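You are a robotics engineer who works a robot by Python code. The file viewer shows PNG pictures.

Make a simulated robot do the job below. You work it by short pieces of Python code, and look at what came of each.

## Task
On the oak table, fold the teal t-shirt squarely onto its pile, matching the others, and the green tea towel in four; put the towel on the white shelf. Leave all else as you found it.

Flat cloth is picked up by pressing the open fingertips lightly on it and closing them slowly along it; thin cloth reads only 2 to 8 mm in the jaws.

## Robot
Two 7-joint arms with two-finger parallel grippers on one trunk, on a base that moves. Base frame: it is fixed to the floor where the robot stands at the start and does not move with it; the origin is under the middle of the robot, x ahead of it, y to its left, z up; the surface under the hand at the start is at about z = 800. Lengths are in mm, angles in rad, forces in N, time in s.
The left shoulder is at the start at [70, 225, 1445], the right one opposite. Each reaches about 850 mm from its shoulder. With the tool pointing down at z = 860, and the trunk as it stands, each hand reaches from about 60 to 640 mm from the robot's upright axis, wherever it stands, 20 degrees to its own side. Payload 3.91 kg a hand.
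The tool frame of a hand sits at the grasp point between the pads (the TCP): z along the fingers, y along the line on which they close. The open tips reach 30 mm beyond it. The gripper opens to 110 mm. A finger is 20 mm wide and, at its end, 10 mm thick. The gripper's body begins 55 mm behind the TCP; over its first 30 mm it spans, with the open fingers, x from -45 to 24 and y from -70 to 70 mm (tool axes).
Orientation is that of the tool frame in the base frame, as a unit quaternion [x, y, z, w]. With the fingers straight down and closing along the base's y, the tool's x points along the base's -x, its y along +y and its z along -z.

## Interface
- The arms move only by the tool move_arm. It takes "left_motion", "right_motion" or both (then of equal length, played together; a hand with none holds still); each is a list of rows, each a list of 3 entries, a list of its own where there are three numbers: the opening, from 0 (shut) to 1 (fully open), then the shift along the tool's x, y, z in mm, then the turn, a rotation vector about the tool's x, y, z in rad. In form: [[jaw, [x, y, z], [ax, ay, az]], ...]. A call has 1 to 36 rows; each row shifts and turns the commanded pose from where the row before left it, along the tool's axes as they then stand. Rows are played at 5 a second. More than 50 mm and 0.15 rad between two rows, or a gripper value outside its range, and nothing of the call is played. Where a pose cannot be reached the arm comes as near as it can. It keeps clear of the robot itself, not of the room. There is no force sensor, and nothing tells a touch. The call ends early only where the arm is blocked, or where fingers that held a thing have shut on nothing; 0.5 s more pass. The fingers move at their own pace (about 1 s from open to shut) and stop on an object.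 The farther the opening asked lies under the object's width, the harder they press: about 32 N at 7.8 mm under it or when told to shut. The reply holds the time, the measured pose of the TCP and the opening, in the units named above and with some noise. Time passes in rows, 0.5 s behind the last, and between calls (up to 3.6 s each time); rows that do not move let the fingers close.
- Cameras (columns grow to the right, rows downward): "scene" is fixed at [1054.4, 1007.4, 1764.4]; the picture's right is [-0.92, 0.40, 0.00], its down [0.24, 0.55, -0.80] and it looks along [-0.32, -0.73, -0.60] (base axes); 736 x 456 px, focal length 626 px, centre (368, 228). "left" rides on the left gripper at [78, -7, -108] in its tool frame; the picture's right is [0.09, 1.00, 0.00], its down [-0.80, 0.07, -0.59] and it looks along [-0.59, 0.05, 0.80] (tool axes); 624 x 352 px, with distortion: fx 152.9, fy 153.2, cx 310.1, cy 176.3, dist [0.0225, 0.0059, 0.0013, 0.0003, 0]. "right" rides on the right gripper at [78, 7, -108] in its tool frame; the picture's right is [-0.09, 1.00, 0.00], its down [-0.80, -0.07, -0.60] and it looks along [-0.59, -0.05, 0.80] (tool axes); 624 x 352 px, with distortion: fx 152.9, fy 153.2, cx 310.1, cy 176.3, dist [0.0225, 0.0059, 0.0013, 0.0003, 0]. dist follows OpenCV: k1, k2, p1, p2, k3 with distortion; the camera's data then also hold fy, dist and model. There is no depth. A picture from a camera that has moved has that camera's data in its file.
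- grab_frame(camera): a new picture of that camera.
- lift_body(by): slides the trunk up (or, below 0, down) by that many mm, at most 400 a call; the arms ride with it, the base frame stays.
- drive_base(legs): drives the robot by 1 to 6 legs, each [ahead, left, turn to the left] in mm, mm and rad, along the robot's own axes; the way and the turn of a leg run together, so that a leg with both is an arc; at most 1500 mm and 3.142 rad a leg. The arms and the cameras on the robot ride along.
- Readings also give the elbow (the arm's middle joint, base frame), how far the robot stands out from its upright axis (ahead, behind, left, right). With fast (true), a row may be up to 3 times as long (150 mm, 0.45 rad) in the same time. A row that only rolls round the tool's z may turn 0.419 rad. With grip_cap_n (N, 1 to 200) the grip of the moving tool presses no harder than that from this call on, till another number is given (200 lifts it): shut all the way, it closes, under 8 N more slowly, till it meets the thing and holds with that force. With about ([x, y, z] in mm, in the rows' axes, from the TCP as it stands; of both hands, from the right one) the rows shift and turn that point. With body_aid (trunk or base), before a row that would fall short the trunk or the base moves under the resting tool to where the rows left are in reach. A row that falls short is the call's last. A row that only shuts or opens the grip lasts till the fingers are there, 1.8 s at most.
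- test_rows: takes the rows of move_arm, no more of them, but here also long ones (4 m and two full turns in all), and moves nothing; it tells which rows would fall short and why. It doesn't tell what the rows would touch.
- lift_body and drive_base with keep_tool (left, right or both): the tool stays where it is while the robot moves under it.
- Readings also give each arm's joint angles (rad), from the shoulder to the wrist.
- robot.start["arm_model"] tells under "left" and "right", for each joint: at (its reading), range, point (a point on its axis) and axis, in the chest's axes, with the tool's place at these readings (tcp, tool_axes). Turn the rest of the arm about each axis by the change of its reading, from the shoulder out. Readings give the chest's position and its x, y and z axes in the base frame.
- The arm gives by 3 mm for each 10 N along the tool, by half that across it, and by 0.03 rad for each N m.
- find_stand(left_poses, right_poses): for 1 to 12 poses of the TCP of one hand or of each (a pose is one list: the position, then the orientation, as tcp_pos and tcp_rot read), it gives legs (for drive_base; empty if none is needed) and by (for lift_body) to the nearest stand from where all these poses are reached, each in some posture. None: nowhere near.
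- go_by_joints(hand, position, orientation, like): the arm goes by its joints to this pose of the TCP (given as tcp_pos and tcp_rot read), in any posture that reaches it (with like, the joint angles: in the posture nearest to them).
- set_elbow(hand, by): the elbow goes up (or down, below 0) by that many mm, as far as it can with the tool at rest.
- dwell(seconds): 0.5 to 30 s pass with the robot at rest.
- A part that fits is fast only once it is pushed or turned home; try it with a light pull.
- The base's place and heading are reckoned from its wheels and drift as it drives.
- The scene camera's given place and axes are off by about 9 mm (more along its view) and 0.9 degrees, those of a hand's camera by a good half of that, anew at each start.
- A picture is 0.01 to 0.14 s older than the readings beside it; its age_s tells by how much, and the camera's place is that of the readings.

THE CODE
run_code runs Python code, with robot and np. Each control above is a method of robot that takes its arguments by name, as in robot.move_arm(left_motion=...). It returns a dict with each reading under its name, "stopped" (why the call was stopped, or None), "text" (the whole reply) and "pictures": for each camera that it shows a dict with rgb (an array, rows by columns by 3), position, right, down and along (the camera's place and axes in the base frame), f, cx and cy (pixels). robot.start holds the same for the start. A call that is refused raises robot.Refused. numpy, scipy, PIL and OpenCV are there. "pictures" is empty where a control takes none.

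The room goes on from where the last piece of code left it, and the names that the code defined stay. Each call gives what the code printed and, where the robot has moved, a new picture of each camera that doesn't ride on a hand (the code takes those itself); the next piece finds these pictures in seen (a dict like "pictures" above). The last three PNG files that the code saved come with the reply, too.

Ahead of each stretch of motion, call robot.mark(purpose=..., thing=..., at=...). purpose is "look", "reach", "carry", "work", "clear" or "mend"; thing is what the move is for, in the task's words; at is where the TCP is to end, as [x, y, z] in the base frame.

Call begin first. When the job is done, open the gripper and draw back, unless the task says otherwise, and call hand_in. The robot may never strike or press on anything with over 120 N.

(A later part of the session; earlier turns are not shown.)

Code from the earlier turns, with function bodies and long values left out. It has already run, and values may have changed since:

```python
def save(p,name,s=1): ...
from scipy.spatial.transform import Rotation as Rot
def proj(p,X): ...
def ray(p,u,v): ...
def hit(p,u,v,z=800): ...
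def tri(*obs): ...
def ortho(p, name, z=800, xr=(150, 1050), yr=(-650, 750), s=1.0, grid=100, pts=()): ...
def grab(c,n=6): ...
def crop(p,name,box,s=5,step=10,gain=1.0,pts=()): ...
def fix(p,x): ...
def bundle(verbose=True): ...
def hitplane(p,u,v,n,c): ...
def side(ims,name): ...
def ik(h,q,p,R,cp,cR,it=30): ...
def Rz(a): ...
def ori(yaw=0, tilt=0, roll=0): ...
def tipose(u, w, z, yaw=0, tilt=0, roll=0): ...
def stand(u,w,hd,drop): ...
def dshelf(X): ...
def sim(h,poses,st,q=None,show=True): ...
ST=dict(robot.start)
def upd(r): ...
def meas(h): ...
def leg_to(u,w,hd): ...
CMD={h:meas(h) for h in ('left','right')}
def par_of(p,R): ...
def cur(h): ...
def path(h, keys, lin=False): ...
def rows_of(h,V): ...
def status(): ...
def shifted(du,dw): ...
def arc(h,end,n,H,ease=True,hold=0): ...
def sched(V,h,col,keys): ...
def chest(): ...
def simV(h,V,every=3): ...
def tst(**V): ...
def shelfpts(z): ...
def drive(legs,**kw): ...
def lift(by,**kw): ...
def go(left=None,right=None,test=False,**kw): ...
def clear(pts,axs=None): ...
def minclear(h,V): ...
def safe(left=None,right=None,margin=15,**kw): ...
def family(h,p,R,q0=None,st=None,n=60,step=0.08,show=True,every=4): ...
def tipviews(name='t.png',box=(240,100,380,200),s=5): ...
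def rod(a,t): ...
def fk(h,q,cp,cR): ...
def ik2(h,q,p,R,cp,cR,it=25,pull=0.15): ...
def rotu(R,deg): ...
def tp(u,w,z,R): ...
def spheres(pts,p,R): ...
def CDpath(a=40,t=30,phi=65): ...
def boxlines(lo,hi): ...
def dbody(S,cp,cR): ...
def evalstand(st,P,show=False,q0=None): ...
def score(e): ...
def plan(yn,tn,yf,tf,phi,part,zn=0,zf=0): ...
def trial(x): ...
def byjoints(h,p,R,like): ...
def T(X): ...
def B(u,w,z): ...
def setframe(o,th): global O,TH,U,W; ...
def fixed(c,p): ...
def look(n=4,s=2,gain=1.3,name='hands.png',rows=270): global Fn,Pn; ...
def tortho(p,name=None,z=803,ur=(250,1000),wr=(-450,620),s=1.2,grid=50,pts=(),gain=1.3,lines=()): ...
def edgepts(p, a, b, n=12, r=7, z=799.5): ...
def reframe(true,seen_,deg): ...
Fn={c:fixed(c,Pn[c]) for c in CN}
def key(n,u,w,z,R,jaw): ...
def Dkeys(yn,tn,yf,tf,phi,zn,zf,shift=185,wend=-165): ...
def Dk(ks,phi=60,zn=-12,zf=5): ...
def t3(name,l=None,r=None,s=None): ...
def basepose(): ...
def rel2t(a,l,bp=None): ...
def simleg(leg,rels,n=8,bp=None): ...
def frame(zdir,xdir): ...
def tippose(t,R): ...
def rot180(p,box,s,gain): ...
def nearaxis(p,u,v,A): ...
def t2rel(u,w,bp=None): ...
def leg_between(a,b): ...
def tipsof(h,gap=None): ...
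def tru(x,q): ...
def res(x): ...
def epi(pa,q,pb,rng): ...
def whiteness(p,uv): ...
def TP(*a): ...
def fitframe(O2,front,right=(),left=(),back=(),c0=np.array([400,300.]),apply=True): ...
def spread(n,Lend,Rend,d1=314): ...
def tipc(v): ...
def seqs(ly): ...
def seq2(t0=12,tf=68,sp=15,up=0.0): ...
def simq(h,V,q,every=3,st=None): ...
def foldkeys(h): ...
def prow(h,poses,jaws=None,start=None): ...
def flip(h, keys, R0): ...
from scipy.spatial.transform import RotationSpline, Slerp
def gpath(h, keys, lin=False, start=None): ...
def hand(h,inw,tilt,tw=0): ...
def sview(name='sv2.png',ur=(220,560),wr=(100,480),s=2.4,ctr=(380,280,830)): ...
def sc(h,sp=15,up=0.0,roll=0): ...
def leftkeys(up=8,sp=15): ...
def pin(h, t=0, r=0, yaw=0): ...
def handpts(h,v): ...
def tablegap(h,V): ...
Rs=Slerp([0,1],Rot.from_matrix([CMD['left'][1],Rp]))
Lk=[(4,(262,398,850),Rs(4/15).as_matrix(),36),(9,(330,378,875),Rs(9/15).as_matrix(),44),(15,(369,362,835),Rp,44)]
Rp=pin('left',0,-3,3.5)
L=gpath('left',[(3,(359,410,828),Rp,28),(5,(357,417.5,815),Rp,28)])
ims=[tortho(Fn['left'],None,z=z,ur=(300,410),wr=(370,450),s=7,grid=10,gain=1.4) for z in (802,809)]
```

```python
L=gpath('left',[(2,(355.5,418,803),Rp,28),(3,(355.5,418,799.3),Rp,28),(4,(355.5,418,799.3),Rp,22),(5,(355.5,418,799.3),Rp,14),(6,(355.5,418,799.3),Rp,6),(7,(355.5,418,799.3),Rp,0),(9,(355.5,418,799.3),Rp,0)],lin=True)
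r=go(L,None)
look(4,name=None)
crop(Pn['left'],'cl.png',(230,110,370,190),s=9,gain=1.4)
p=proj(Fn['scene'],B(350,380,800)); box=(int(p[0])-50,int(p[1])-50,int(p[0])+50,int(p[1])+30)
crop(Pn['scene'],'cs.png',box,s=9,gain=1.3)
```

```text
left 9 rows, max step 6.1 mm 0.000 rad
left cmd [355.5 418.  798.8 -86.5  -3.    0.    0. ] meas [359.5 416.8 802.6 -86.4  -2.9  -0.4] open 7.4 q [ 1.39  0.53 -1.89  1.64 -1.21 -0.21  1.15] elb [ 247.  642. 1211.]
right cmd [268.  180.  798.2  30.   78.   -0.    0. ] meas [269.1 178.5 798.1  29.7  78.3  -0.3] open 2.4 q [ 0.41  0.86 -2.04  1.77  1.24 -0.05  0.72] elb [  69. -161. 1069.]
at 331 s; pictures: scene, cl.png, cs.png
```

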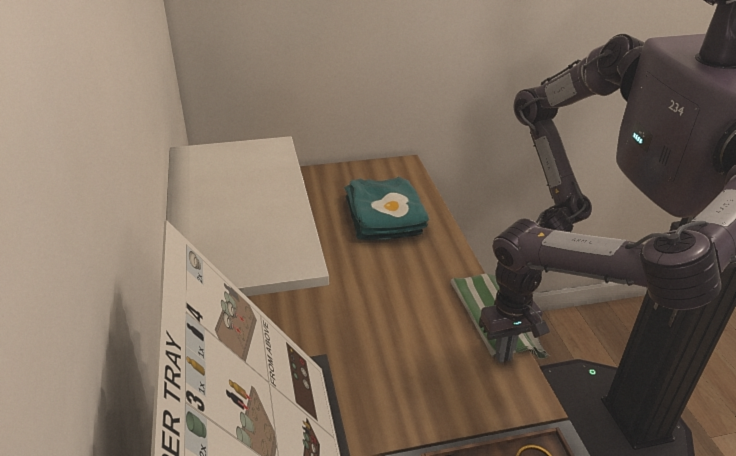

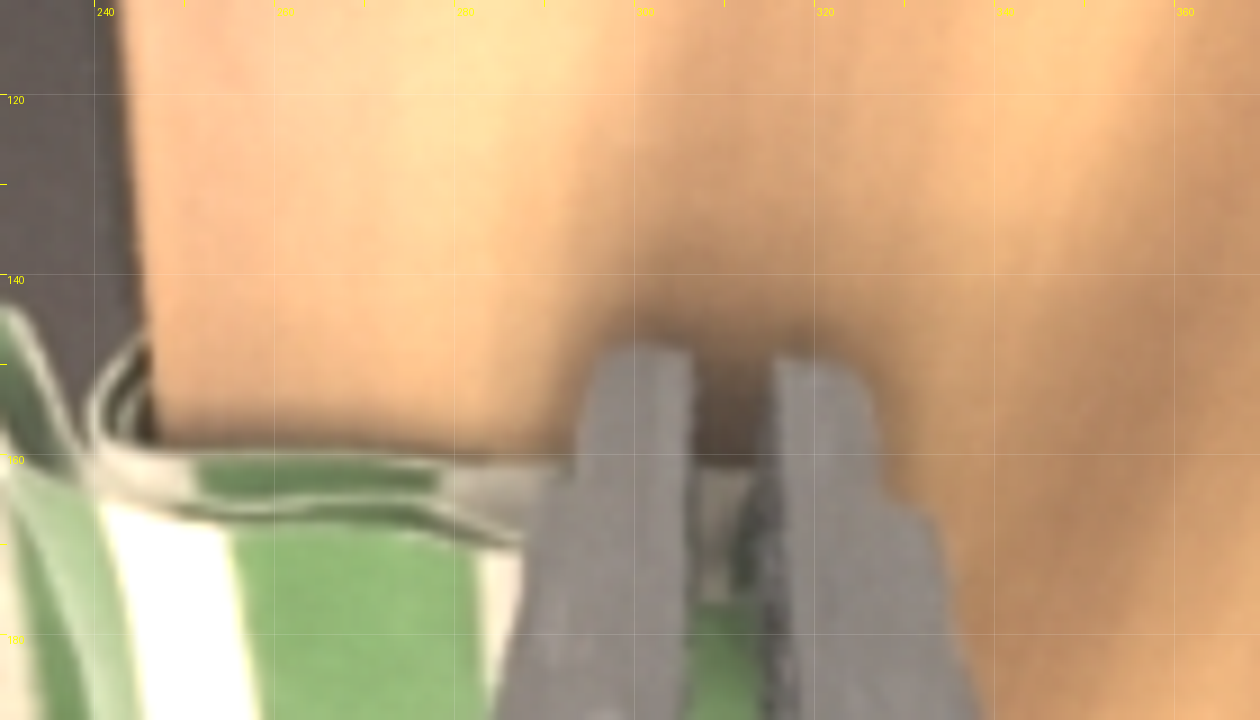

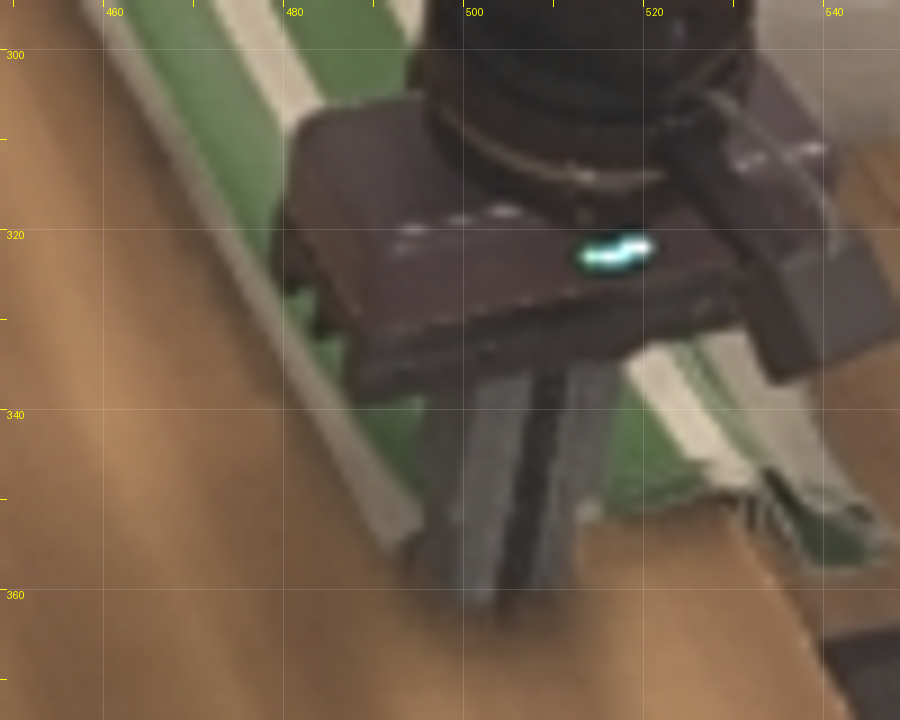

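```python
L=gpath('left',[(1,(359,418,805),Rp,0),(4,(383,419.5,806),Rp,0)])
r=go(L,None)
look(4,name=None)
crop(Pn['left'],'cl.png',(210,120,370,200),s=8,gain=1.4)
ims=[tortho(Fn['left'],None,z=804,ur=(270,420),wr=(340,450),s=5,grid=10,gain=1.4),tortho(Fn['scene'],None,z=804,ur=(270,420),wr=(150,450),s=4,grid=20,gain=1.3)]
side(ims,'o3.png')
crop(Pn['right'],'cr.png',(260,45,490,165),s=6,gain=1.7)
```

```text
left 4 rows, max step 10.3 mm 0.000 rad
left cmd [383.  419.5 805.5 -86.5  -3.    0.    0. ] meas [384.4 418.8 804.6 -86.5  -3.   -0.2] open 6.5 q [ 1.4   0.5  -1.88  1.54 -1.22 -0.17  1.09] elb [ 251.  632. 1213.]
right cmd [268.  180.  798.2  30.   78.   -0.    0. ] meas [269.6 178.6 798.1  29.7  78.3  -0.3] open 2.4 q [ 0.41  0.86 -2.04  1.77  1.25 -0.05  0.72] elb [  69. -161. 1069.]
at 333 s; pictures: scene, cl.png, o3.png, cr.png
```

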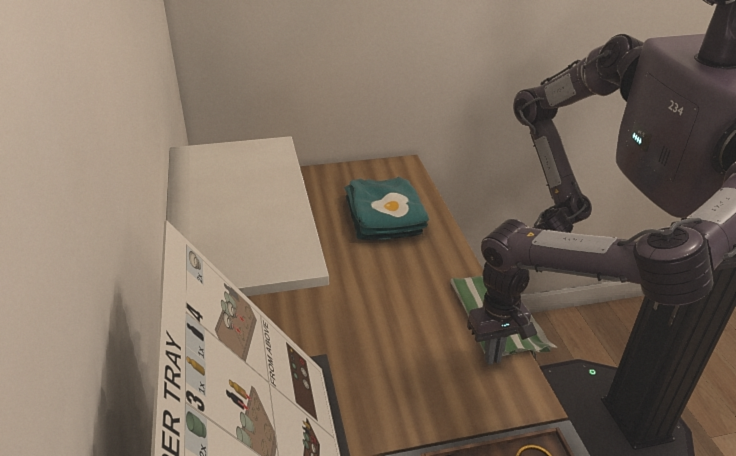

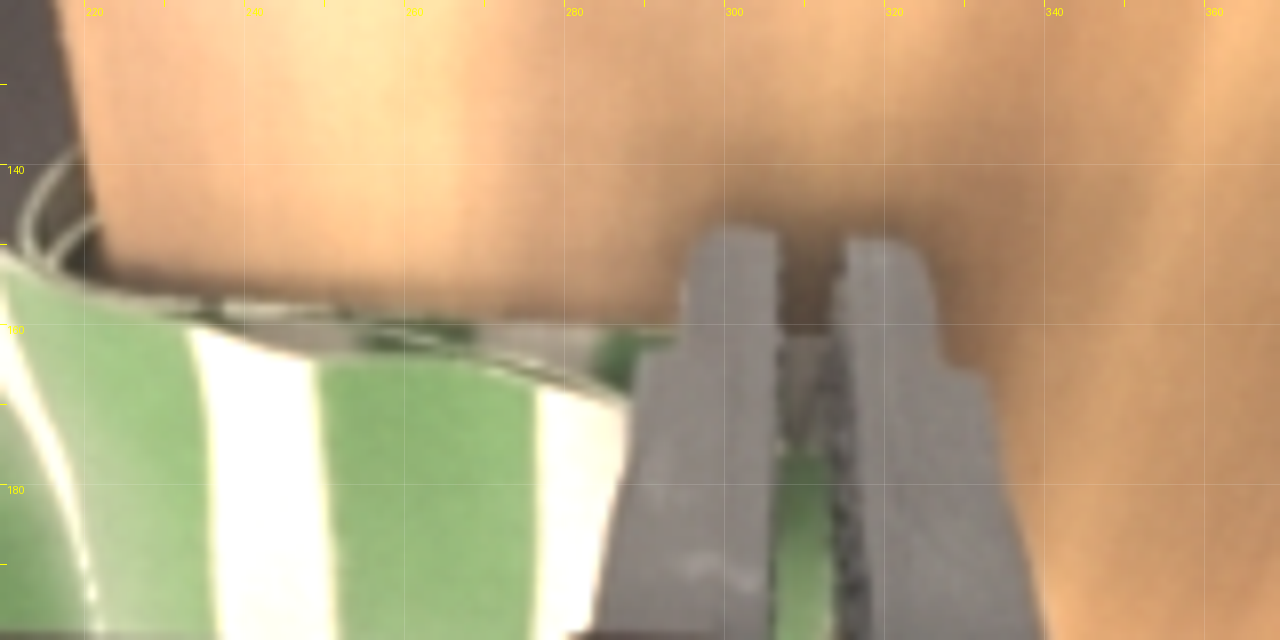

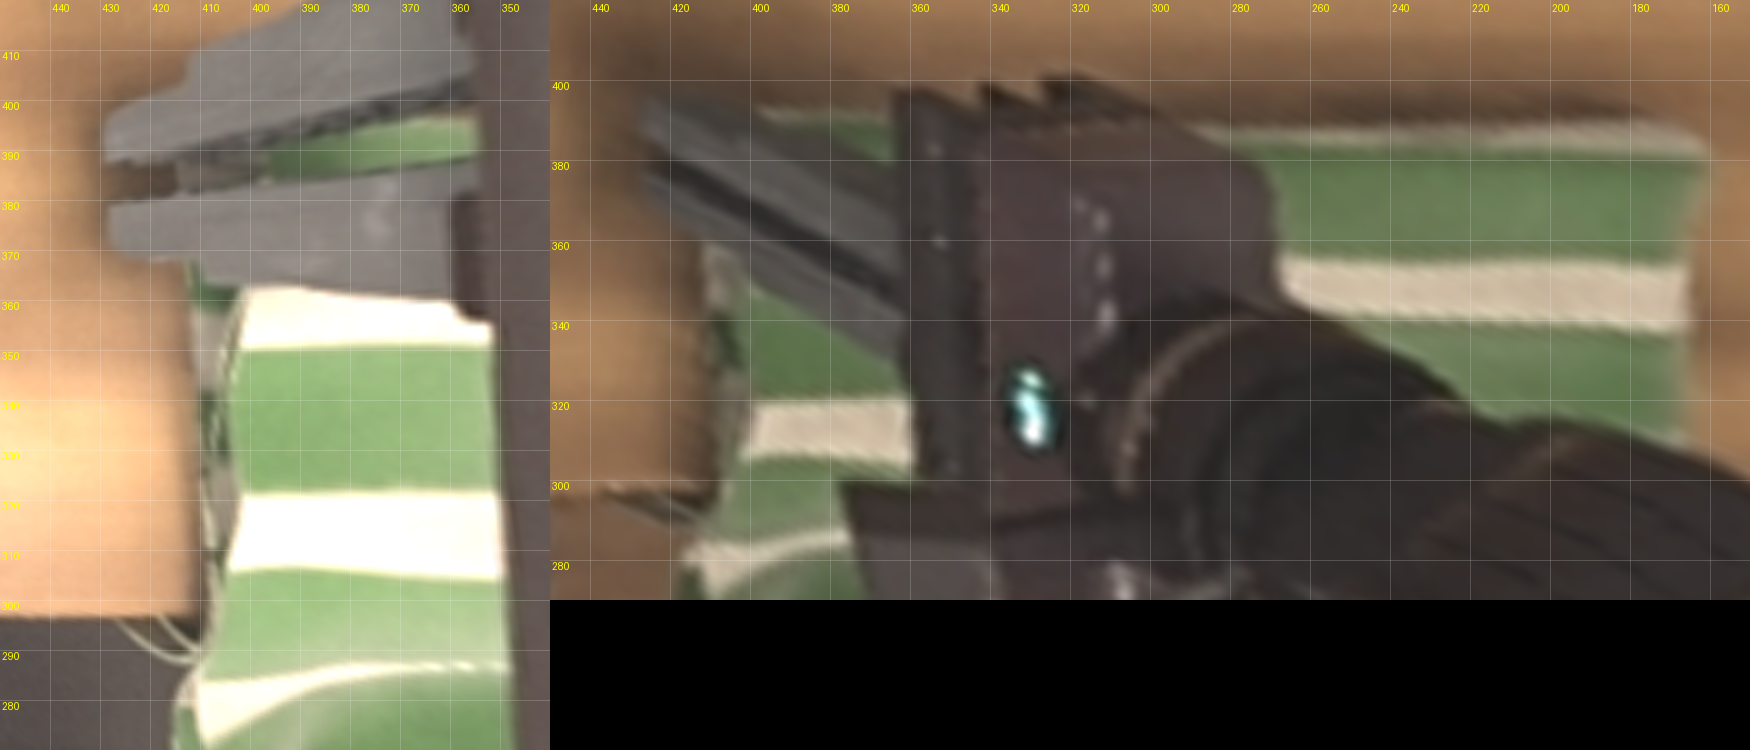

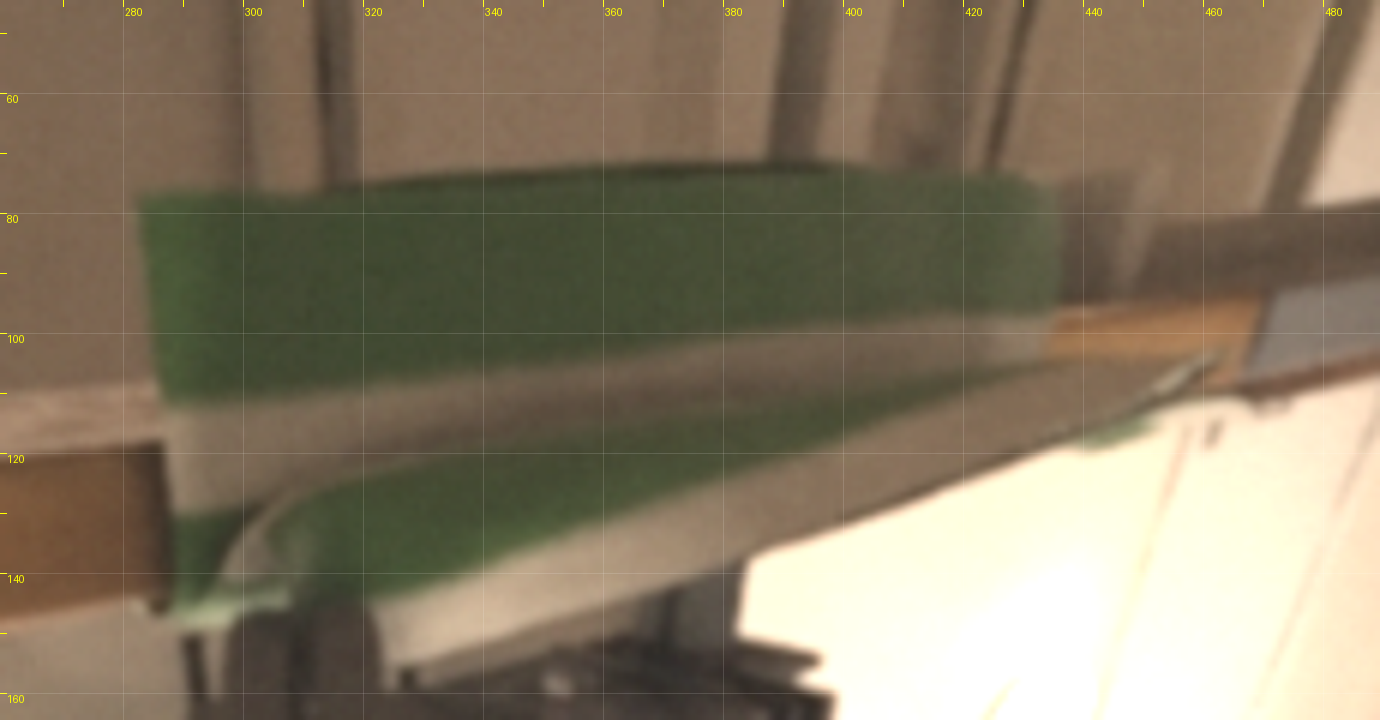

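```python
Rq=pin('left',-2,2,0)
L=gpath('left',[(1,(384,420,806),Rp,20),(3,(385,421,807),Rp,22),(5,(385,419,826),Rp,30),(9,(381,366,832),Rq,44)])
robot.mark(purpose='reach',thing='green tea towel',at=[float(x) for x in B(381,365,829)])
r=go(L,None)
look(4,name=None)
crop(Pn['left'],'cl.png',(190,70,370,190),s=7,gain=1.3)
ims=[tortho(Fn['left'],None,z=806,ur=(250,420),wr=(300,450),s=4.5,grid=10,gain=1.3),tortho(Fn['scene'],None,z=806,ur=(250,420),wr=(150,450),s=4,grid=20,gain=1.3)]
side(ims,'o3.png')
```

```text
left 9 rows, max step 19.4 mm 0.028 rad
left cmd [381.  366.  831.7 -89.9   2.    2.   44. ] meas [382.9 365.5 830.6 -90.    2.1   1.8] open 43.4 q [ 1.43  0.43 -1.84  1.54 -1.22 -0.08  1.09] elb [ 261.  614. 1221.]
right cmd [268.  180.  798.2  30.   78.   -0.    0. ] meas [269.2 178.7 798.1  29.7  78.3  -0.3] open 2.4 q [ 0.41  0.86 -2.04  1.78  1.25 -0.05  0.71] elb [  69. -161. 1069.]
at 337 s; pictures: scene, cl.png, o3.png
```

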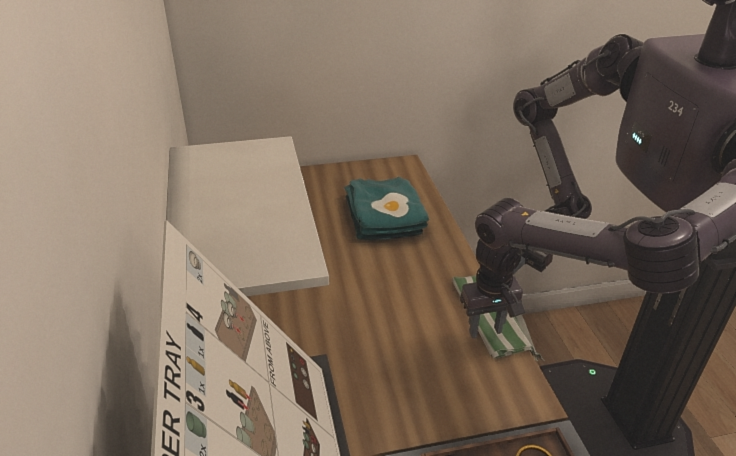

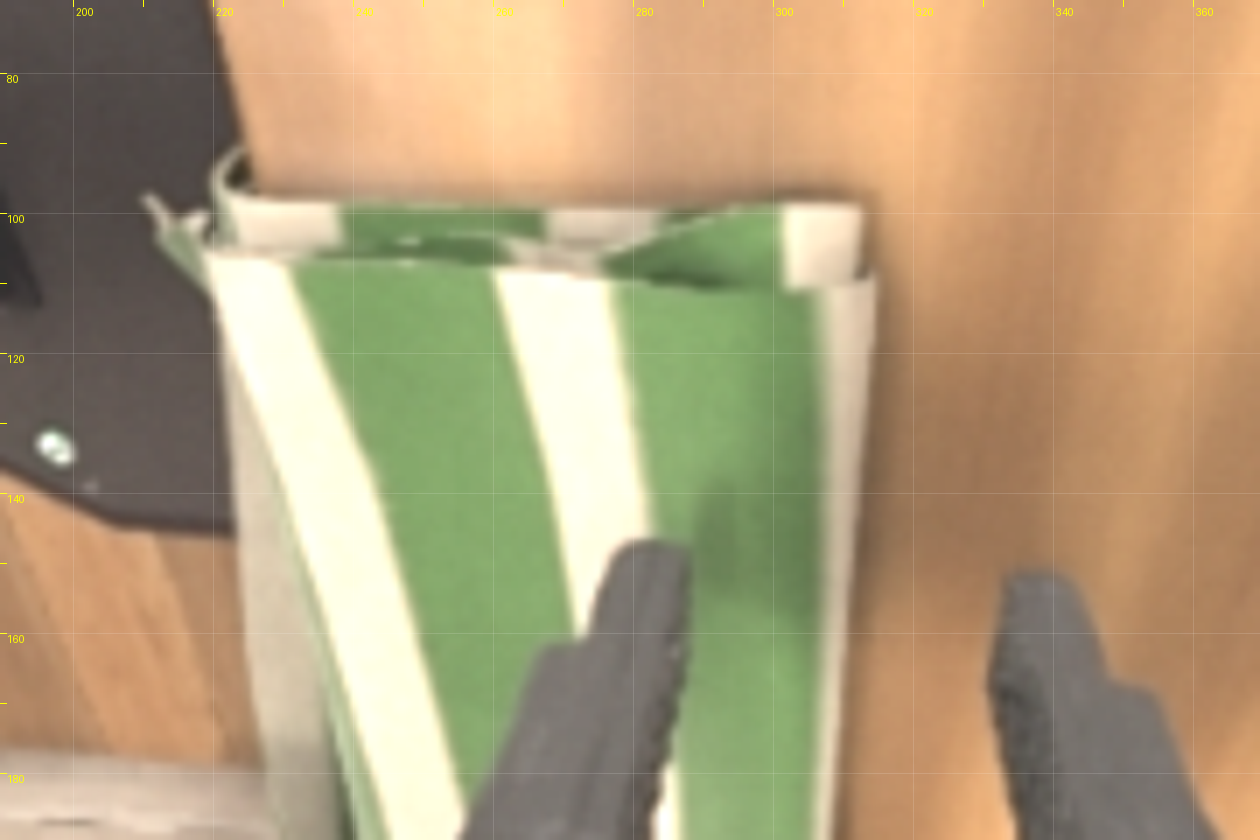

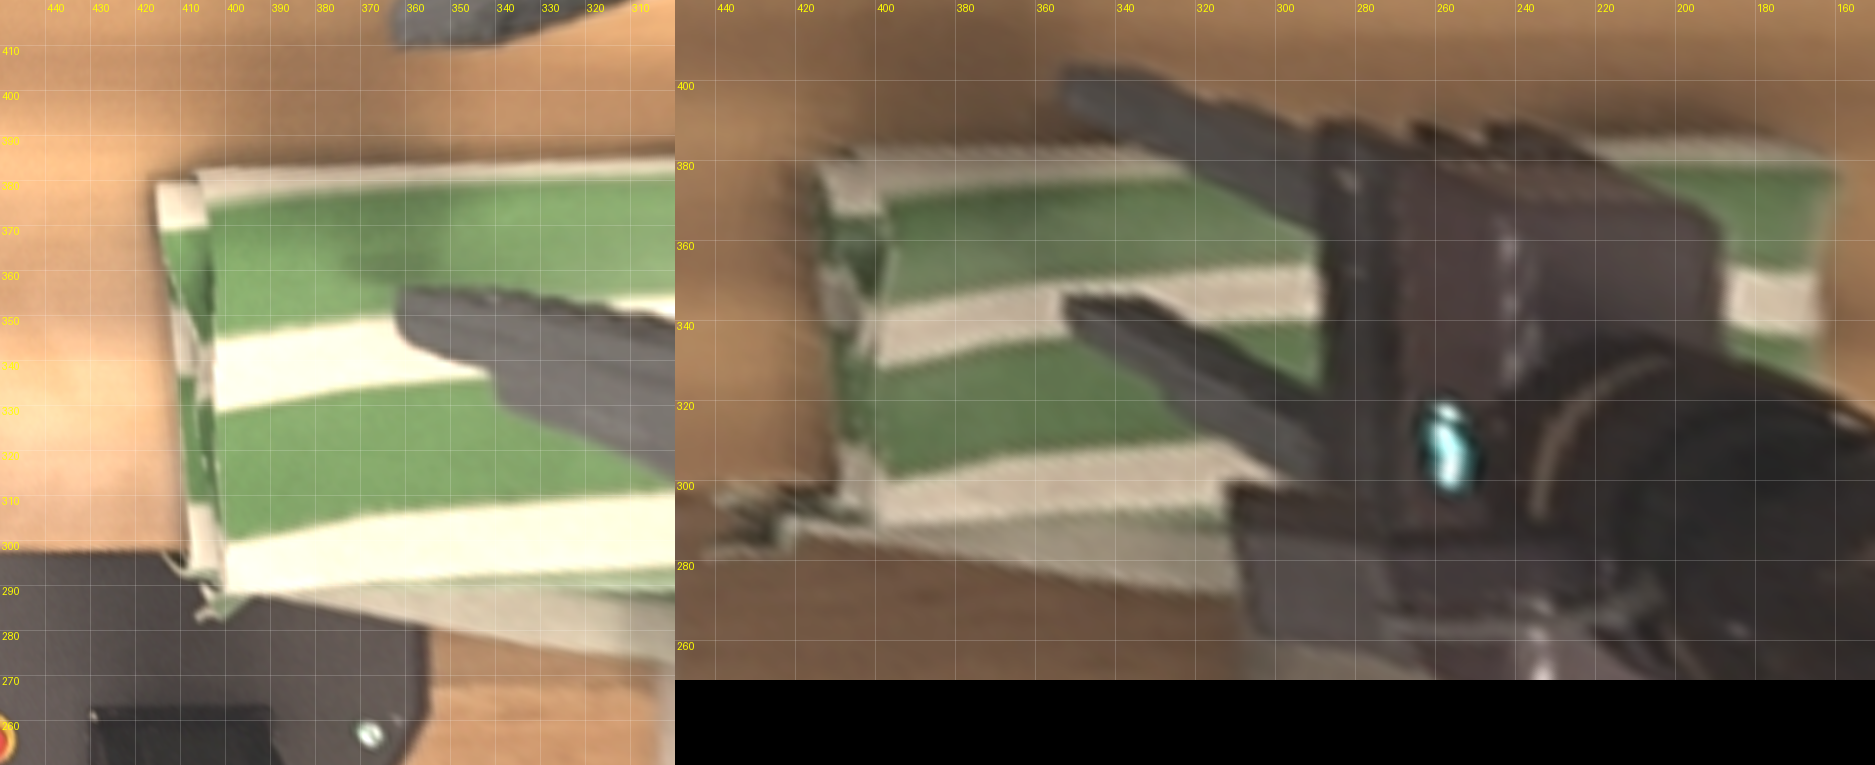

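```python
Rq=pin('left',-4,1,2)
L=gpath('left',[(2,(371,366,818),Rq,42),(4,(369.5,366,803),Rq,42),(5,(369.5,366,801.5),Rq,42),(6,(369.5,366,801.5),Rq,35),(7,(369.5,366,801.5),Rq,27),(8,(369.5,366,801.3),Rq,19),(9,(369.5,366,801),Rq,11),(10,(369.5,366,801),Rq,0),(12,(369.5,366,801),Rq,0)],lin=True)
r=go(L,None)
look(4,name=None)
crop(Pn['left'],'cl.png',(210,80,370,190),s=8,gain=1.3)
p=proj(Fn['scene'],B(340,330,800)); box=(int(p[0])-60,int(p[1])-60,int(p[0])+60,int(p[1])+45)
crop(Pn['scene'],'cs.png',box,s=8,gain=1.3)
```

```text
left 12 rows, max step 8.3 mm 0.026 rad
left cmd [369.5 366.  800.8 -87.9   1.    4.    0. ] meas [372.9 363.2 804.2 -87.7   1.2   3.8] open 8.9 q [ 1.37  0.4  -1.85  1.48 -1.21 -0.08  1.1 ] elb [ 261.  605. 1204.]
right cmd [268.  180.  798.2  30.   78.   -0.    0. ] meas [269.1 178.2 798.   29.7  78.3  -0.3] open 2.4 q [ 0.41  0.86 -2.04  1.77  1.24 -0.05  0.72] elb [  69. -161. 1069.]
at 341 s; pictures: scene, cl.png, cs.png
```

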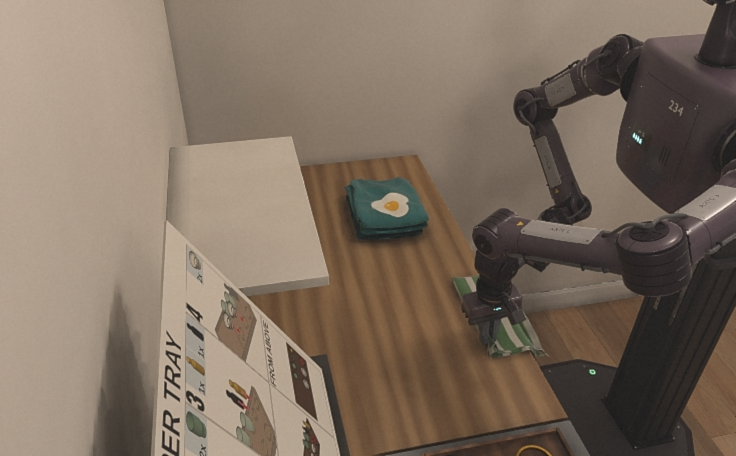

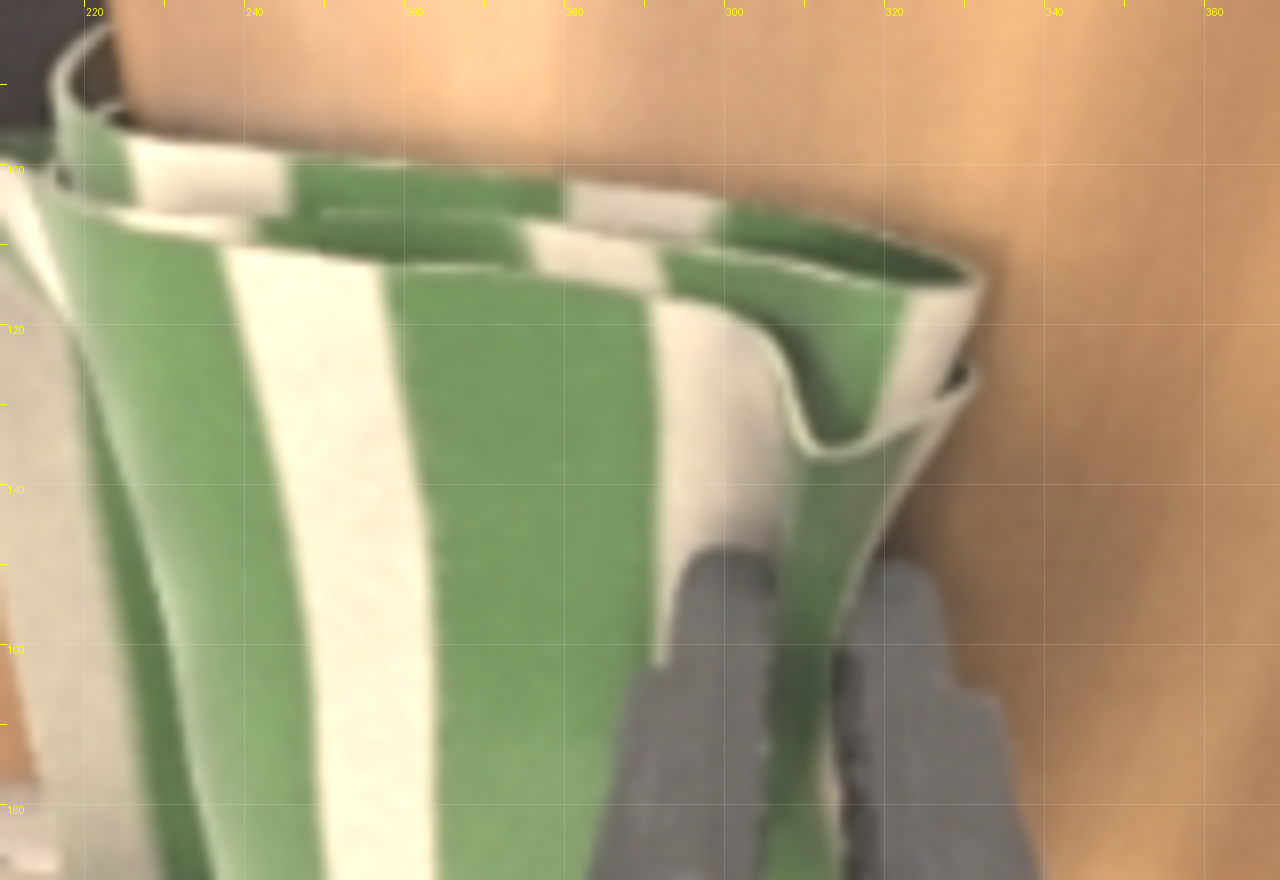

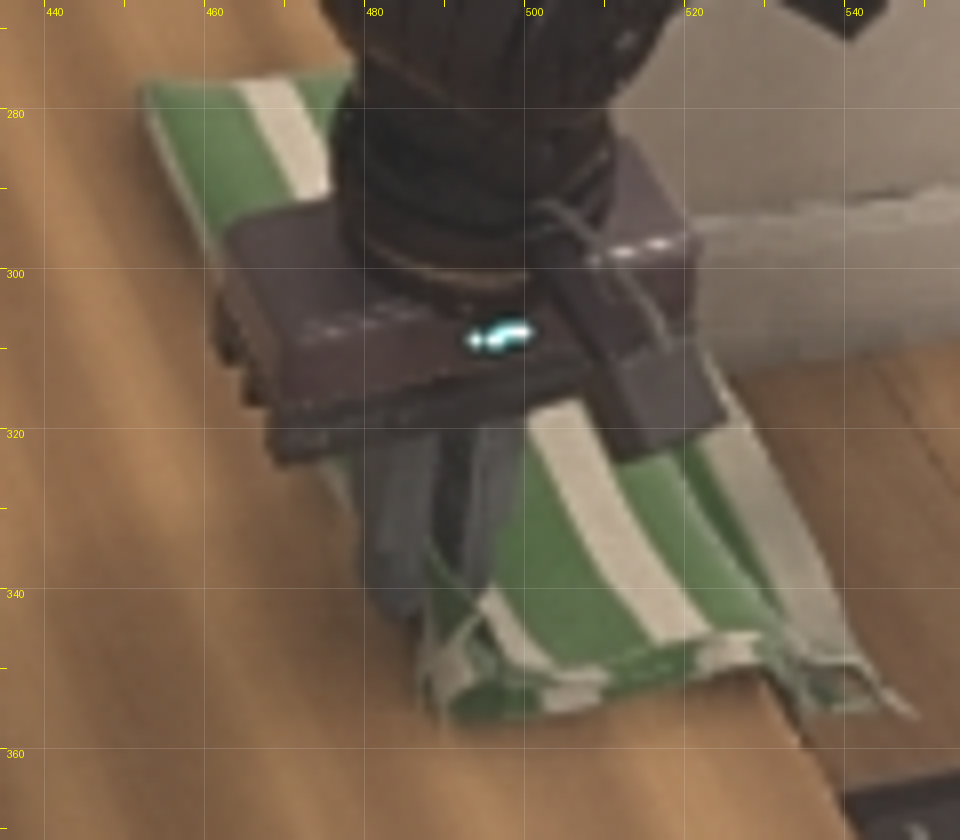

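```python
Ra=hand('right',30,80); Rr=pin('right',-4,1,0)
Rs=Slerp([0,1],Rot.from_matrix([Ra,Rr])); print(Rot.from_matrix(Ra.T@Rr).magnitude())
Rk=[(3,(260,177,775),Ra,0),(5,(260,176,757),Ra,22),(7,(257,175,755),Ra,24),(10,(228,165,768),Ra,28),(14,(235,170,835),Rs(4/14).as_matrix(),36),(19,(315,188,875),Rs(9/14).as_matrix(),44),(24,(375,200,833),Rr,44)]
R_=gpath('right',Rk)
print(tablegap('right',R_))
q=simq('right',R_,ST['right_joint angles'])
```

```text
1.708617344183564
[(70, 23), (73, 25), (72, 26), (68, 24), (66, 22), (66, 23), (68, 25), (77, 32), (91, 45), (99, 51), (98, 49), (91, 46), (91, 47), (97, 51), (103, 53), (112, 56), (124, 63), (127, 66), (137, 67), (145, 66), (142, 63), (137, 57), (129, 46), (112, 31)]
3 q [ 0.31  0.78 -1.96  1.59  1.26  0.03  0.78] err 0 m 0.20 elb [  55. -145. 1046.] j5 [  8.  33. 828.] [626. 222.]
6 q [ 0.25  0.74 -1.9   1.5   1.24  0.06  0.81] err 0 m 0.22 elb [  45. -137. 1036.] j5 [  6.  34. 810.] [636. 230.]
9 q [ 0.19  0.78 -1.88  1.55  1.26  0.11  0.77] err 0 m 0.20 elb [  29. -146. 1040.] j5 [-18.  28. 819.] [654. 221.]
12 q [ 0.35  1.04 -1.95  1.93  1.01 -0.03  0.55] err 0 m 0.46 elb [  45. -197. 1103.] j5 [  8.   2. 902.] [615. 170.]
15 q [ 0.66  1.3  -1.92  2.29  0.43 -0.34  0.52] err 0 m 0.22 elb [  48. -233. 1183.] j5 [  83.   -9. 1008.] [543. 134.]
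18 q [ 1.06  1.18 -1.68  2.27 -0.53 -0.47  1.07] err 0 m 0.24 elb [ 109. -217. 1197.] j5 [ 222.   28. 1103.] [438. 150.]
21 q [ 1.27  0.81 -1.62  1.97 -1.09 -0.28  1.25] err 0 m 0.38 elb [ 204. -150. 1198.] j5 [ 324.  104. 1147.] [343. 217.]
24 q [ 1.38  0.41 -1.76  1.5  -1.31 -0.09  1.1 ] err 0 m 0.16 elb [ 269.  -48. 1207.] j5 [ 401.  192. 1126.] [266. 319.]
at 341 s; pictures: none, as the robot has not moved
```

```python
robot.mark(purpose='reach',thing='green tea towel',at=[float(x) for x in B(375,200,831)])
r=go(None,R_)
look(4,name=None)
crop(Pn['right'],'cr.png',(250,70,430,190),s=7,gain=1.6)
ims=[tortho(Fn['right'],None,z=806,ur=(250,420),wr=(120,280),s=4.5,grid=10,gain=1.6),tortho(Fn['scene'],None,z=806,ur=(250,420),wr=(150,450),s=4,grid=20,gain=1.3)]
side(ims,'o3.png')
```

```text
right 24 rows, max step 25.2 mm 0.122 rad
left cmd [369.5 366.  800.8 -87.9   1.    4.    0. ] meas [372.8 363.3 804.1 -87.7   1.4   4. ] open 8.8 q [ 1.37  0.4  -1.85  1.48 -1.21 -0.08  1.11] elb [ 261.  605. 1205.]
right cmd [375.  200.  832.8  89.9   1.   -4.   44. ] meas [376.7 199.4 833.4  90.1   1.   -3.9] open 43.4 q [ 1.36  0.43 -1.73  1.51 -1.33 -0.11  1.09] elb [ 266.  -51. 1204.]
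at 346 s; pictures: scene, cr.png, o3.png
```

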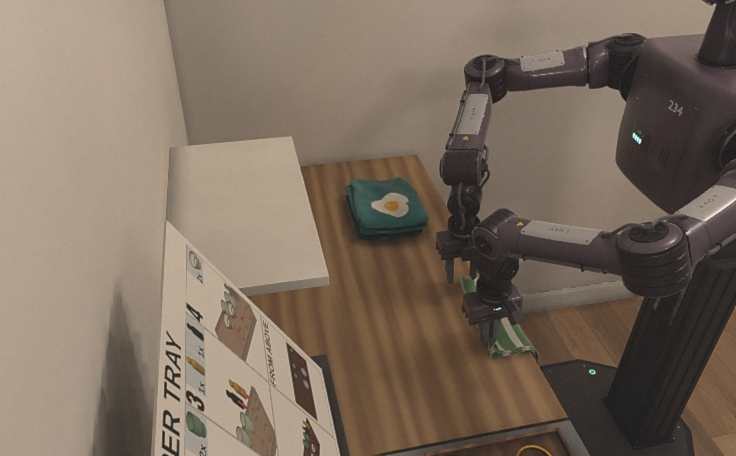

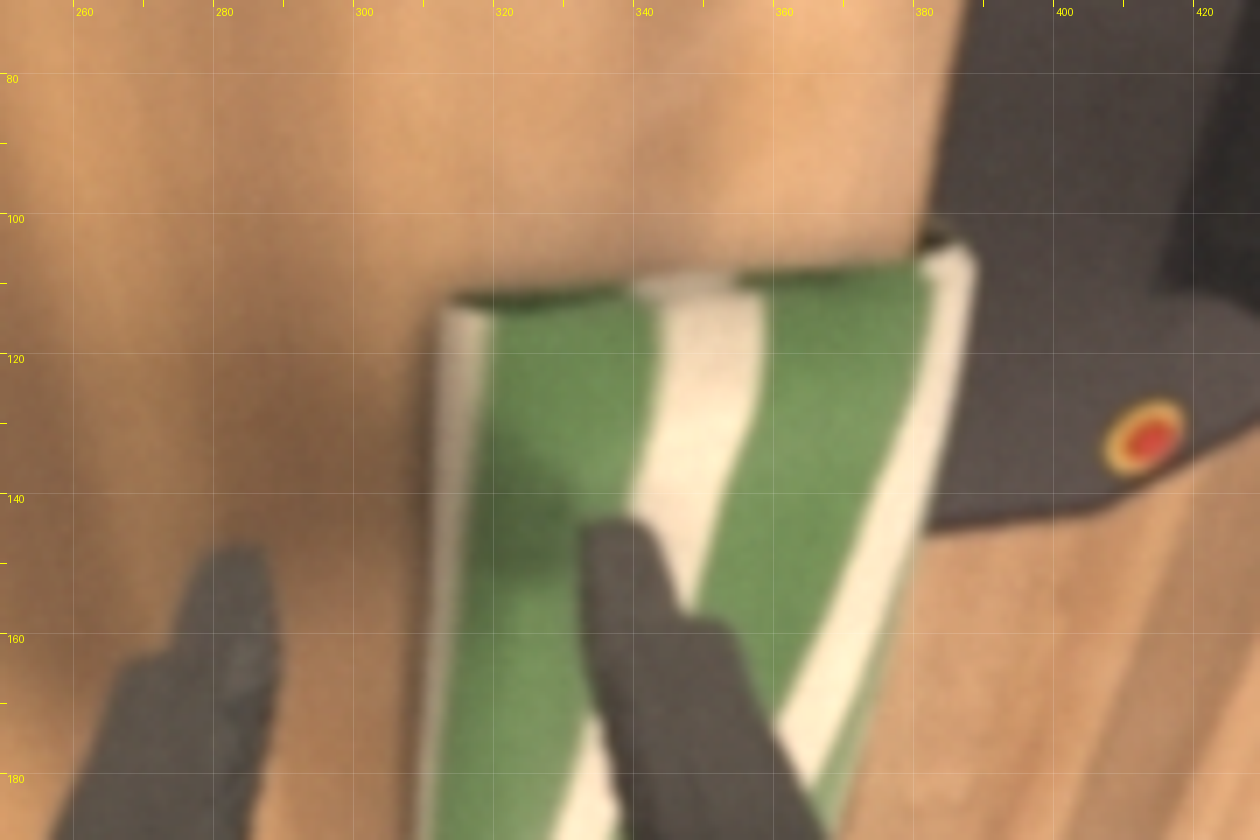

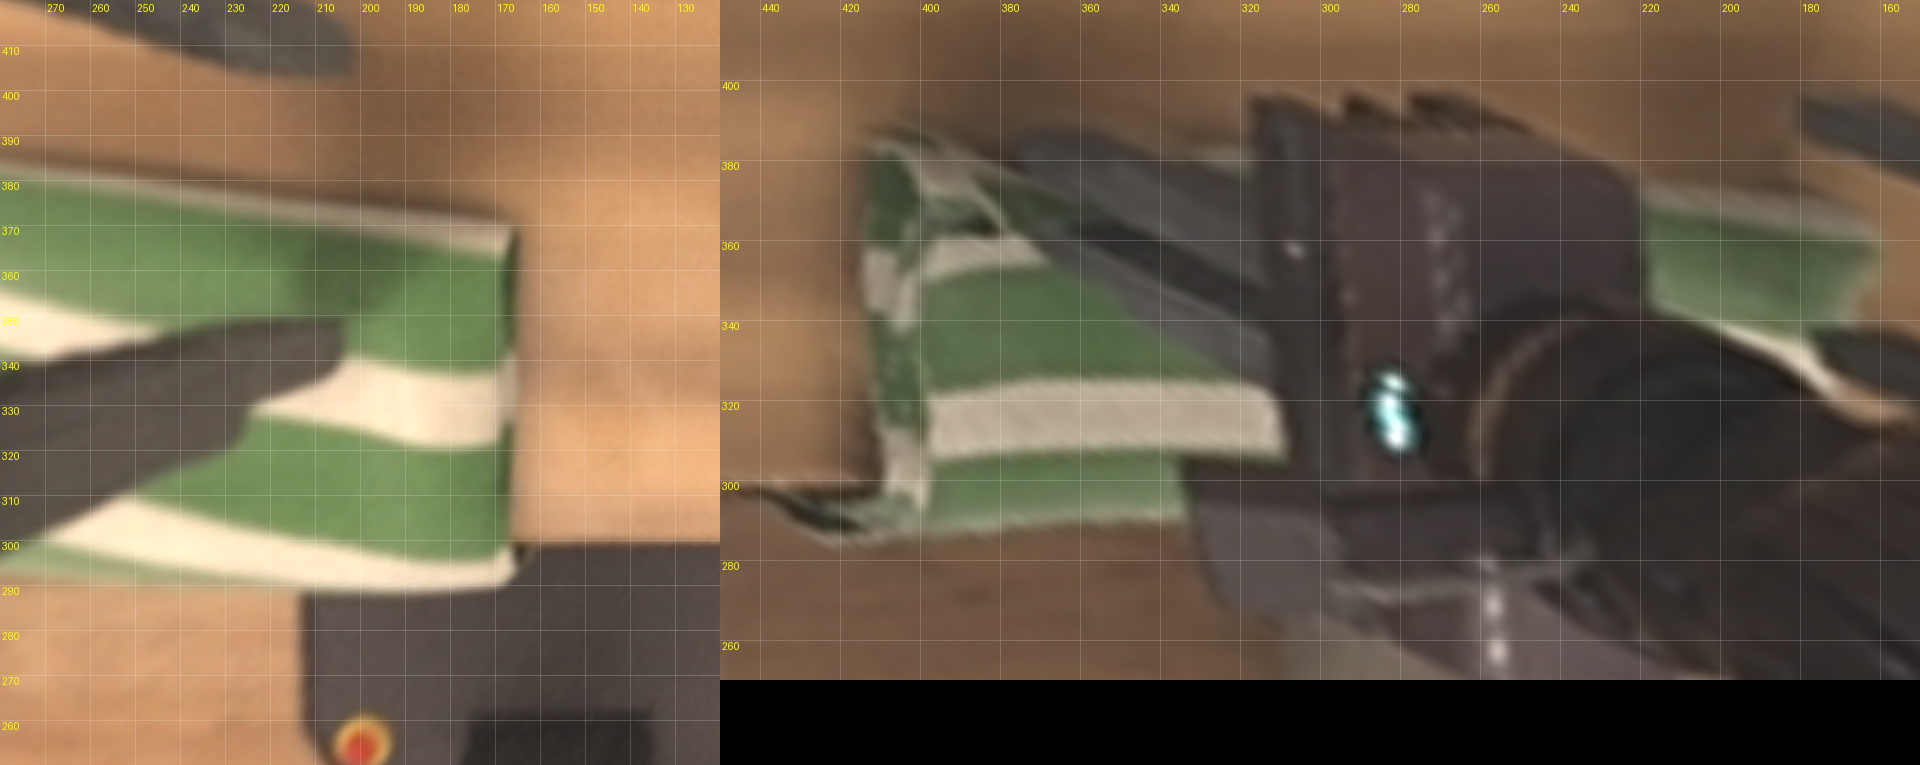

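```python
Rr=pin('right',-4,1,-4)
R_=gpath('right',[(2,(361,200,820),Rr,42),(4,(358.5,200,803.5),Rr,42),(5,(358.5,200,801.5),Rr,42),(6,(358.5,200,801.5),Rr,35),(7,(358.5,200,801.5),Rr,27),(8,(358.5,200,801.3),Rr,19),(9,(358.5,200,801),Rr,11),(10,(358.5,200,801),Rr,0),(12,(358.5,200,801),Rr,0)],lin=True)
r=go(None,R_)
look(4,name=None)
crop(Pn['right'],'cr.png',(260,80,420,190),s=8,gain=1.6)
crop(Pn['left'],'cl.png',(210,80,370,190),s=8,gain=1.3)
```

```text
right 12 rows, max step 9.6 mm 0.035 rad
left cmd [369.5 366.  800.8 -87.9   1.    4.    0. ] meas [372.9 363.4 804.2 -87.7   1.2   3.8] open 8.8 q [ 1.37  0.4  -1.85  1.48 -1.21 -0.08  1.11] elb [ 261.  605. 1205.]
right cmd [358.5 200.  800.8  85.9   1.   -4.    0. ] meas [359.7 198.9 802.8  86.    1.   -4.1] open 10.6 q [ 1.31  0.43 -1.78  1.52 -1.26 -0.15  1.16] elb [ 262.  -51. 1191.]
at 350 s; pictures: scene, cr.png, cl.png
```

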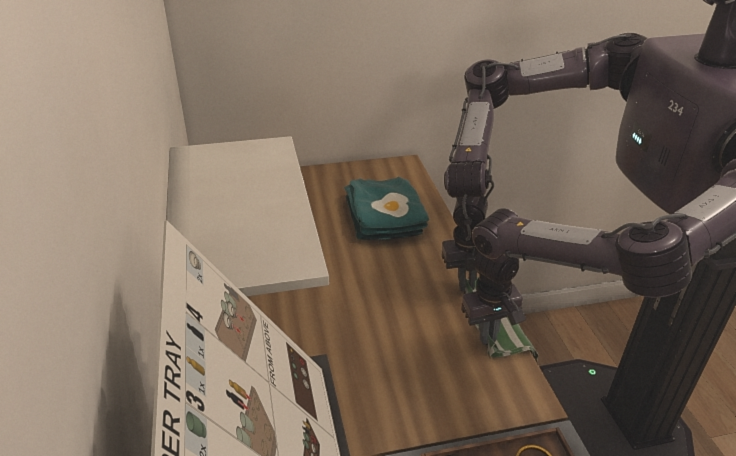

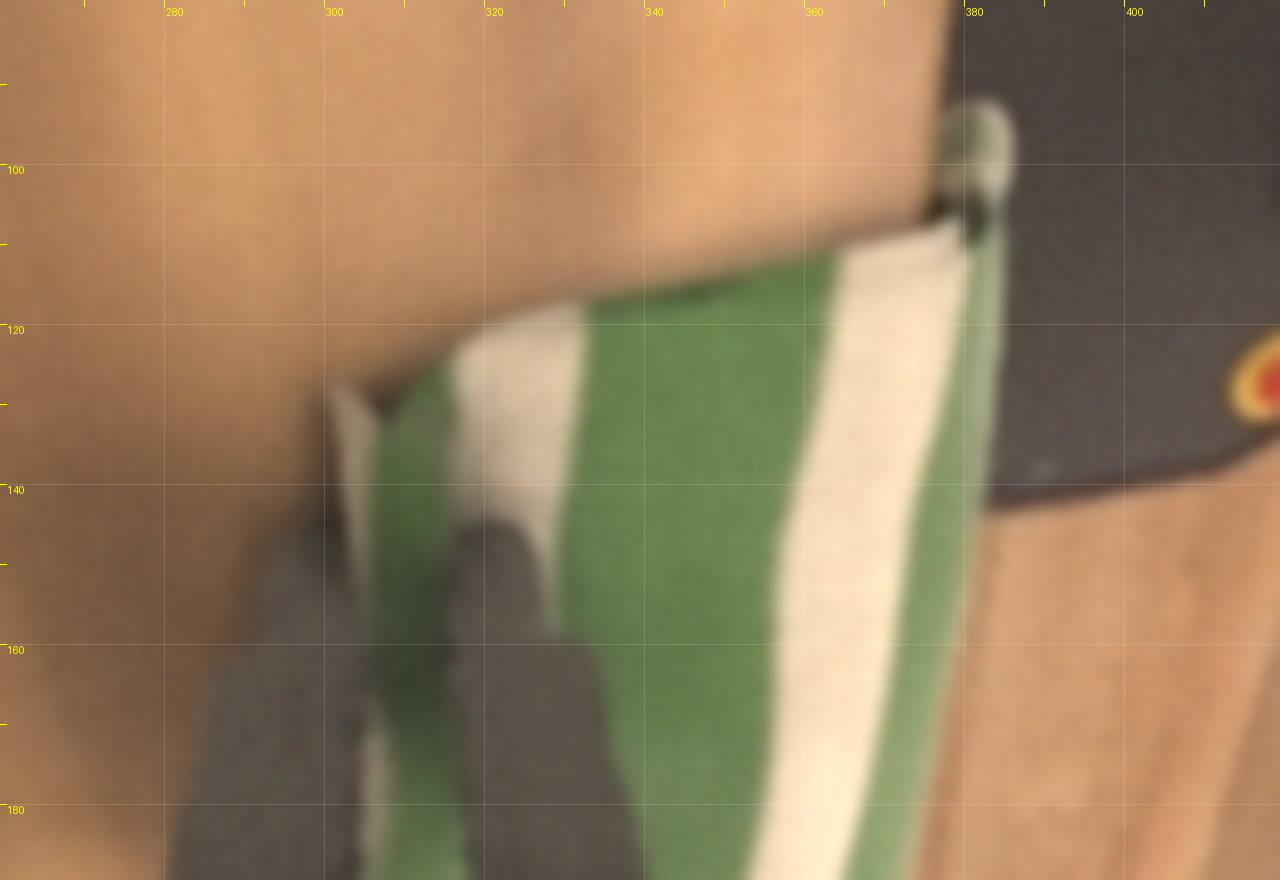

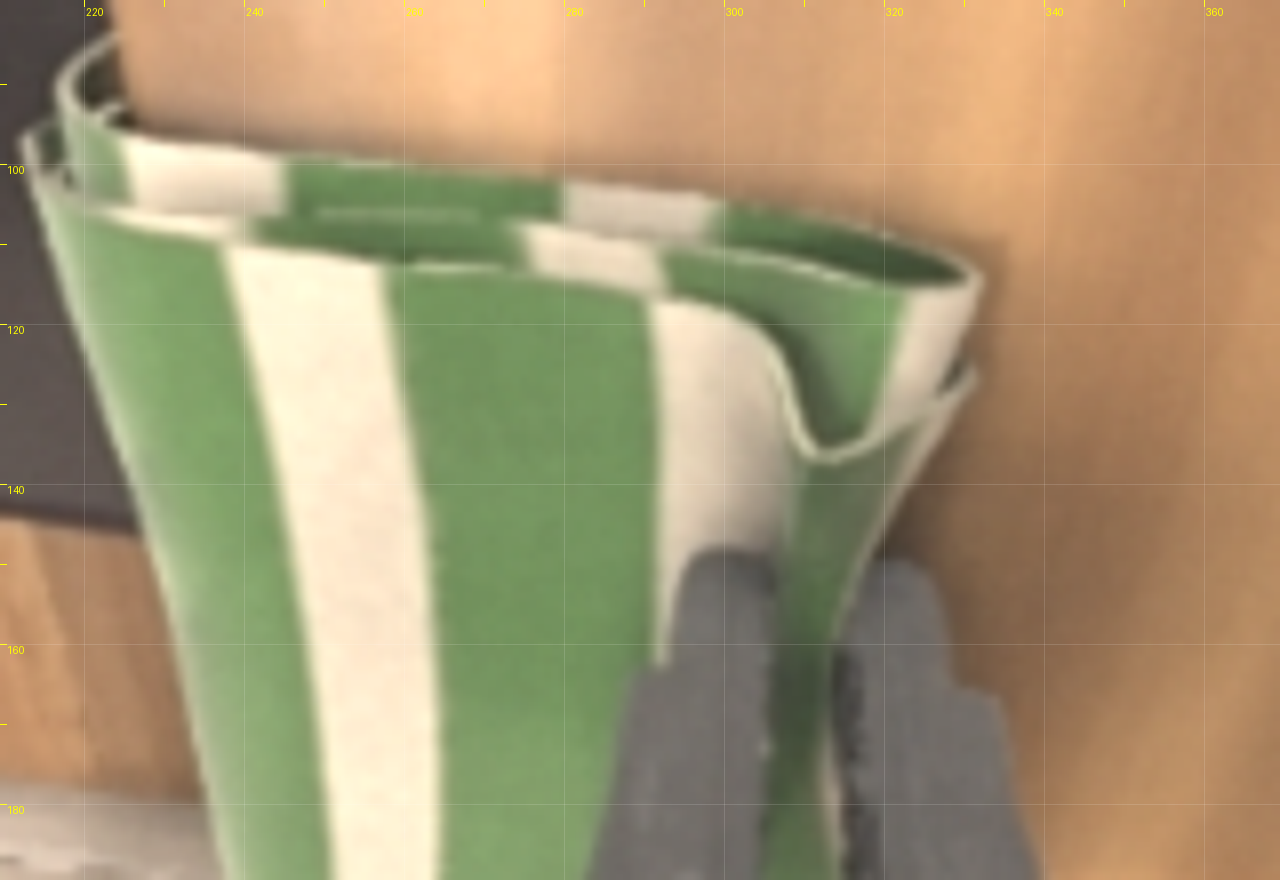

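```python
def pair(keys,wc_default=None,half=82.5):
    # keys: (row,u,wc,z,tilt,jaw)
    out={}
    for h in ('left','right'):
        o=1 if h=='left' else -1
        out[h]=[(k[0],(k[1],k[2]+o*half,k[3]),pin(h,k[4],1,0),k[5]) for k in keys]
    return out
KA=[(3,372,282,835,0,0),(7,400,281,930,12,0),(12,480,280,1060,32,0),(17,600,280,1170,52,0)]
PA=pair(KA); VA={h:gpath(h,PA[h]) for h in PA}
qa={h:simq(h,VA[h],ST[h+'_joint angles'],every=4) for h in VA}
print(T(chest()[0]))
```

```text
4 q [ 1.5   0.46 -1.86  1.68 -1.21 -0.14  1.19] err 0 m 0.25 elb [ 261.  621. 1239.] j5 [ 370.  373. 1148.] [297. 734.]
8 q [ 1.73  0.52 -1.85  1.87 -1.26 -0.19  1.32] err 0 m 0.21 elb [ 253.  636. 1304.] j5 [ 344.  372. 1242.] [301. 733.]
12 q [ 1.95  0.52 -1.85  1.87 -1.24 -0.25  1.32] err 0 m 0.23 elb [ 239.  636. 1361.] j5 [ 340.  372. 1318.] [278. 732.]
16 q [ 2.05  0.48 -1.88  1.7  -1.1  -0.36  1.17] err 0 m 0.36 elb [ 232.  625. 1388.] j5 [ 373.  378. 1362.] [238. 732.]
17 q [ 2.06  0.46 -1.9   1.63 -1.05 -0.39  1.11] err 0 m 0.42 elb [ 234.  620. 1391.] j5 [ 388.  380. 1368.] [224. 732.]
4 q [ 1.46  0.47 -1.81  1.67 -1.25 -0.17  1.2 ] err 0 m 0.21 elb [ 268.  -63. 1229.] j5 [ 374.  189. 1148.] [293. 304.]
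8 q [ 1.71  0.52 -1.82  1.87 -1.29 -0.21  1.34] err 0 m 0.18 elb [ 262.  -78. 1298.] j5 [ 345.  190. 1242.] [301. 289.]
12 q [ 1.95  0.52 -1.84  1.88 -1.26 -0.26  1.34] err 0 m 0.21 elb [ 247.  -79. 1359.] j5 [ 341.  188. 1318.] [278. 288.]
16 q [ 2.05  0.48 -1.88  1.7  -1.13 -0.37  1.19] err 0 m 0.34 elb [ 240.  -68. 1387.] j5 [ 374.  182. 1362.] [238. 299.]
17 q [ 2.06  0.47 -1.89  1.64 -1.07 -0.4   1.13] err 0 m 0.40 elb [ 241.  -63. 1390.] j5 [ 389.  180. 1369.] [224. 304.]
[ -77.664  276.558 1265.7  ]
at 350 s; pictures: none, as the robot has not moved
```

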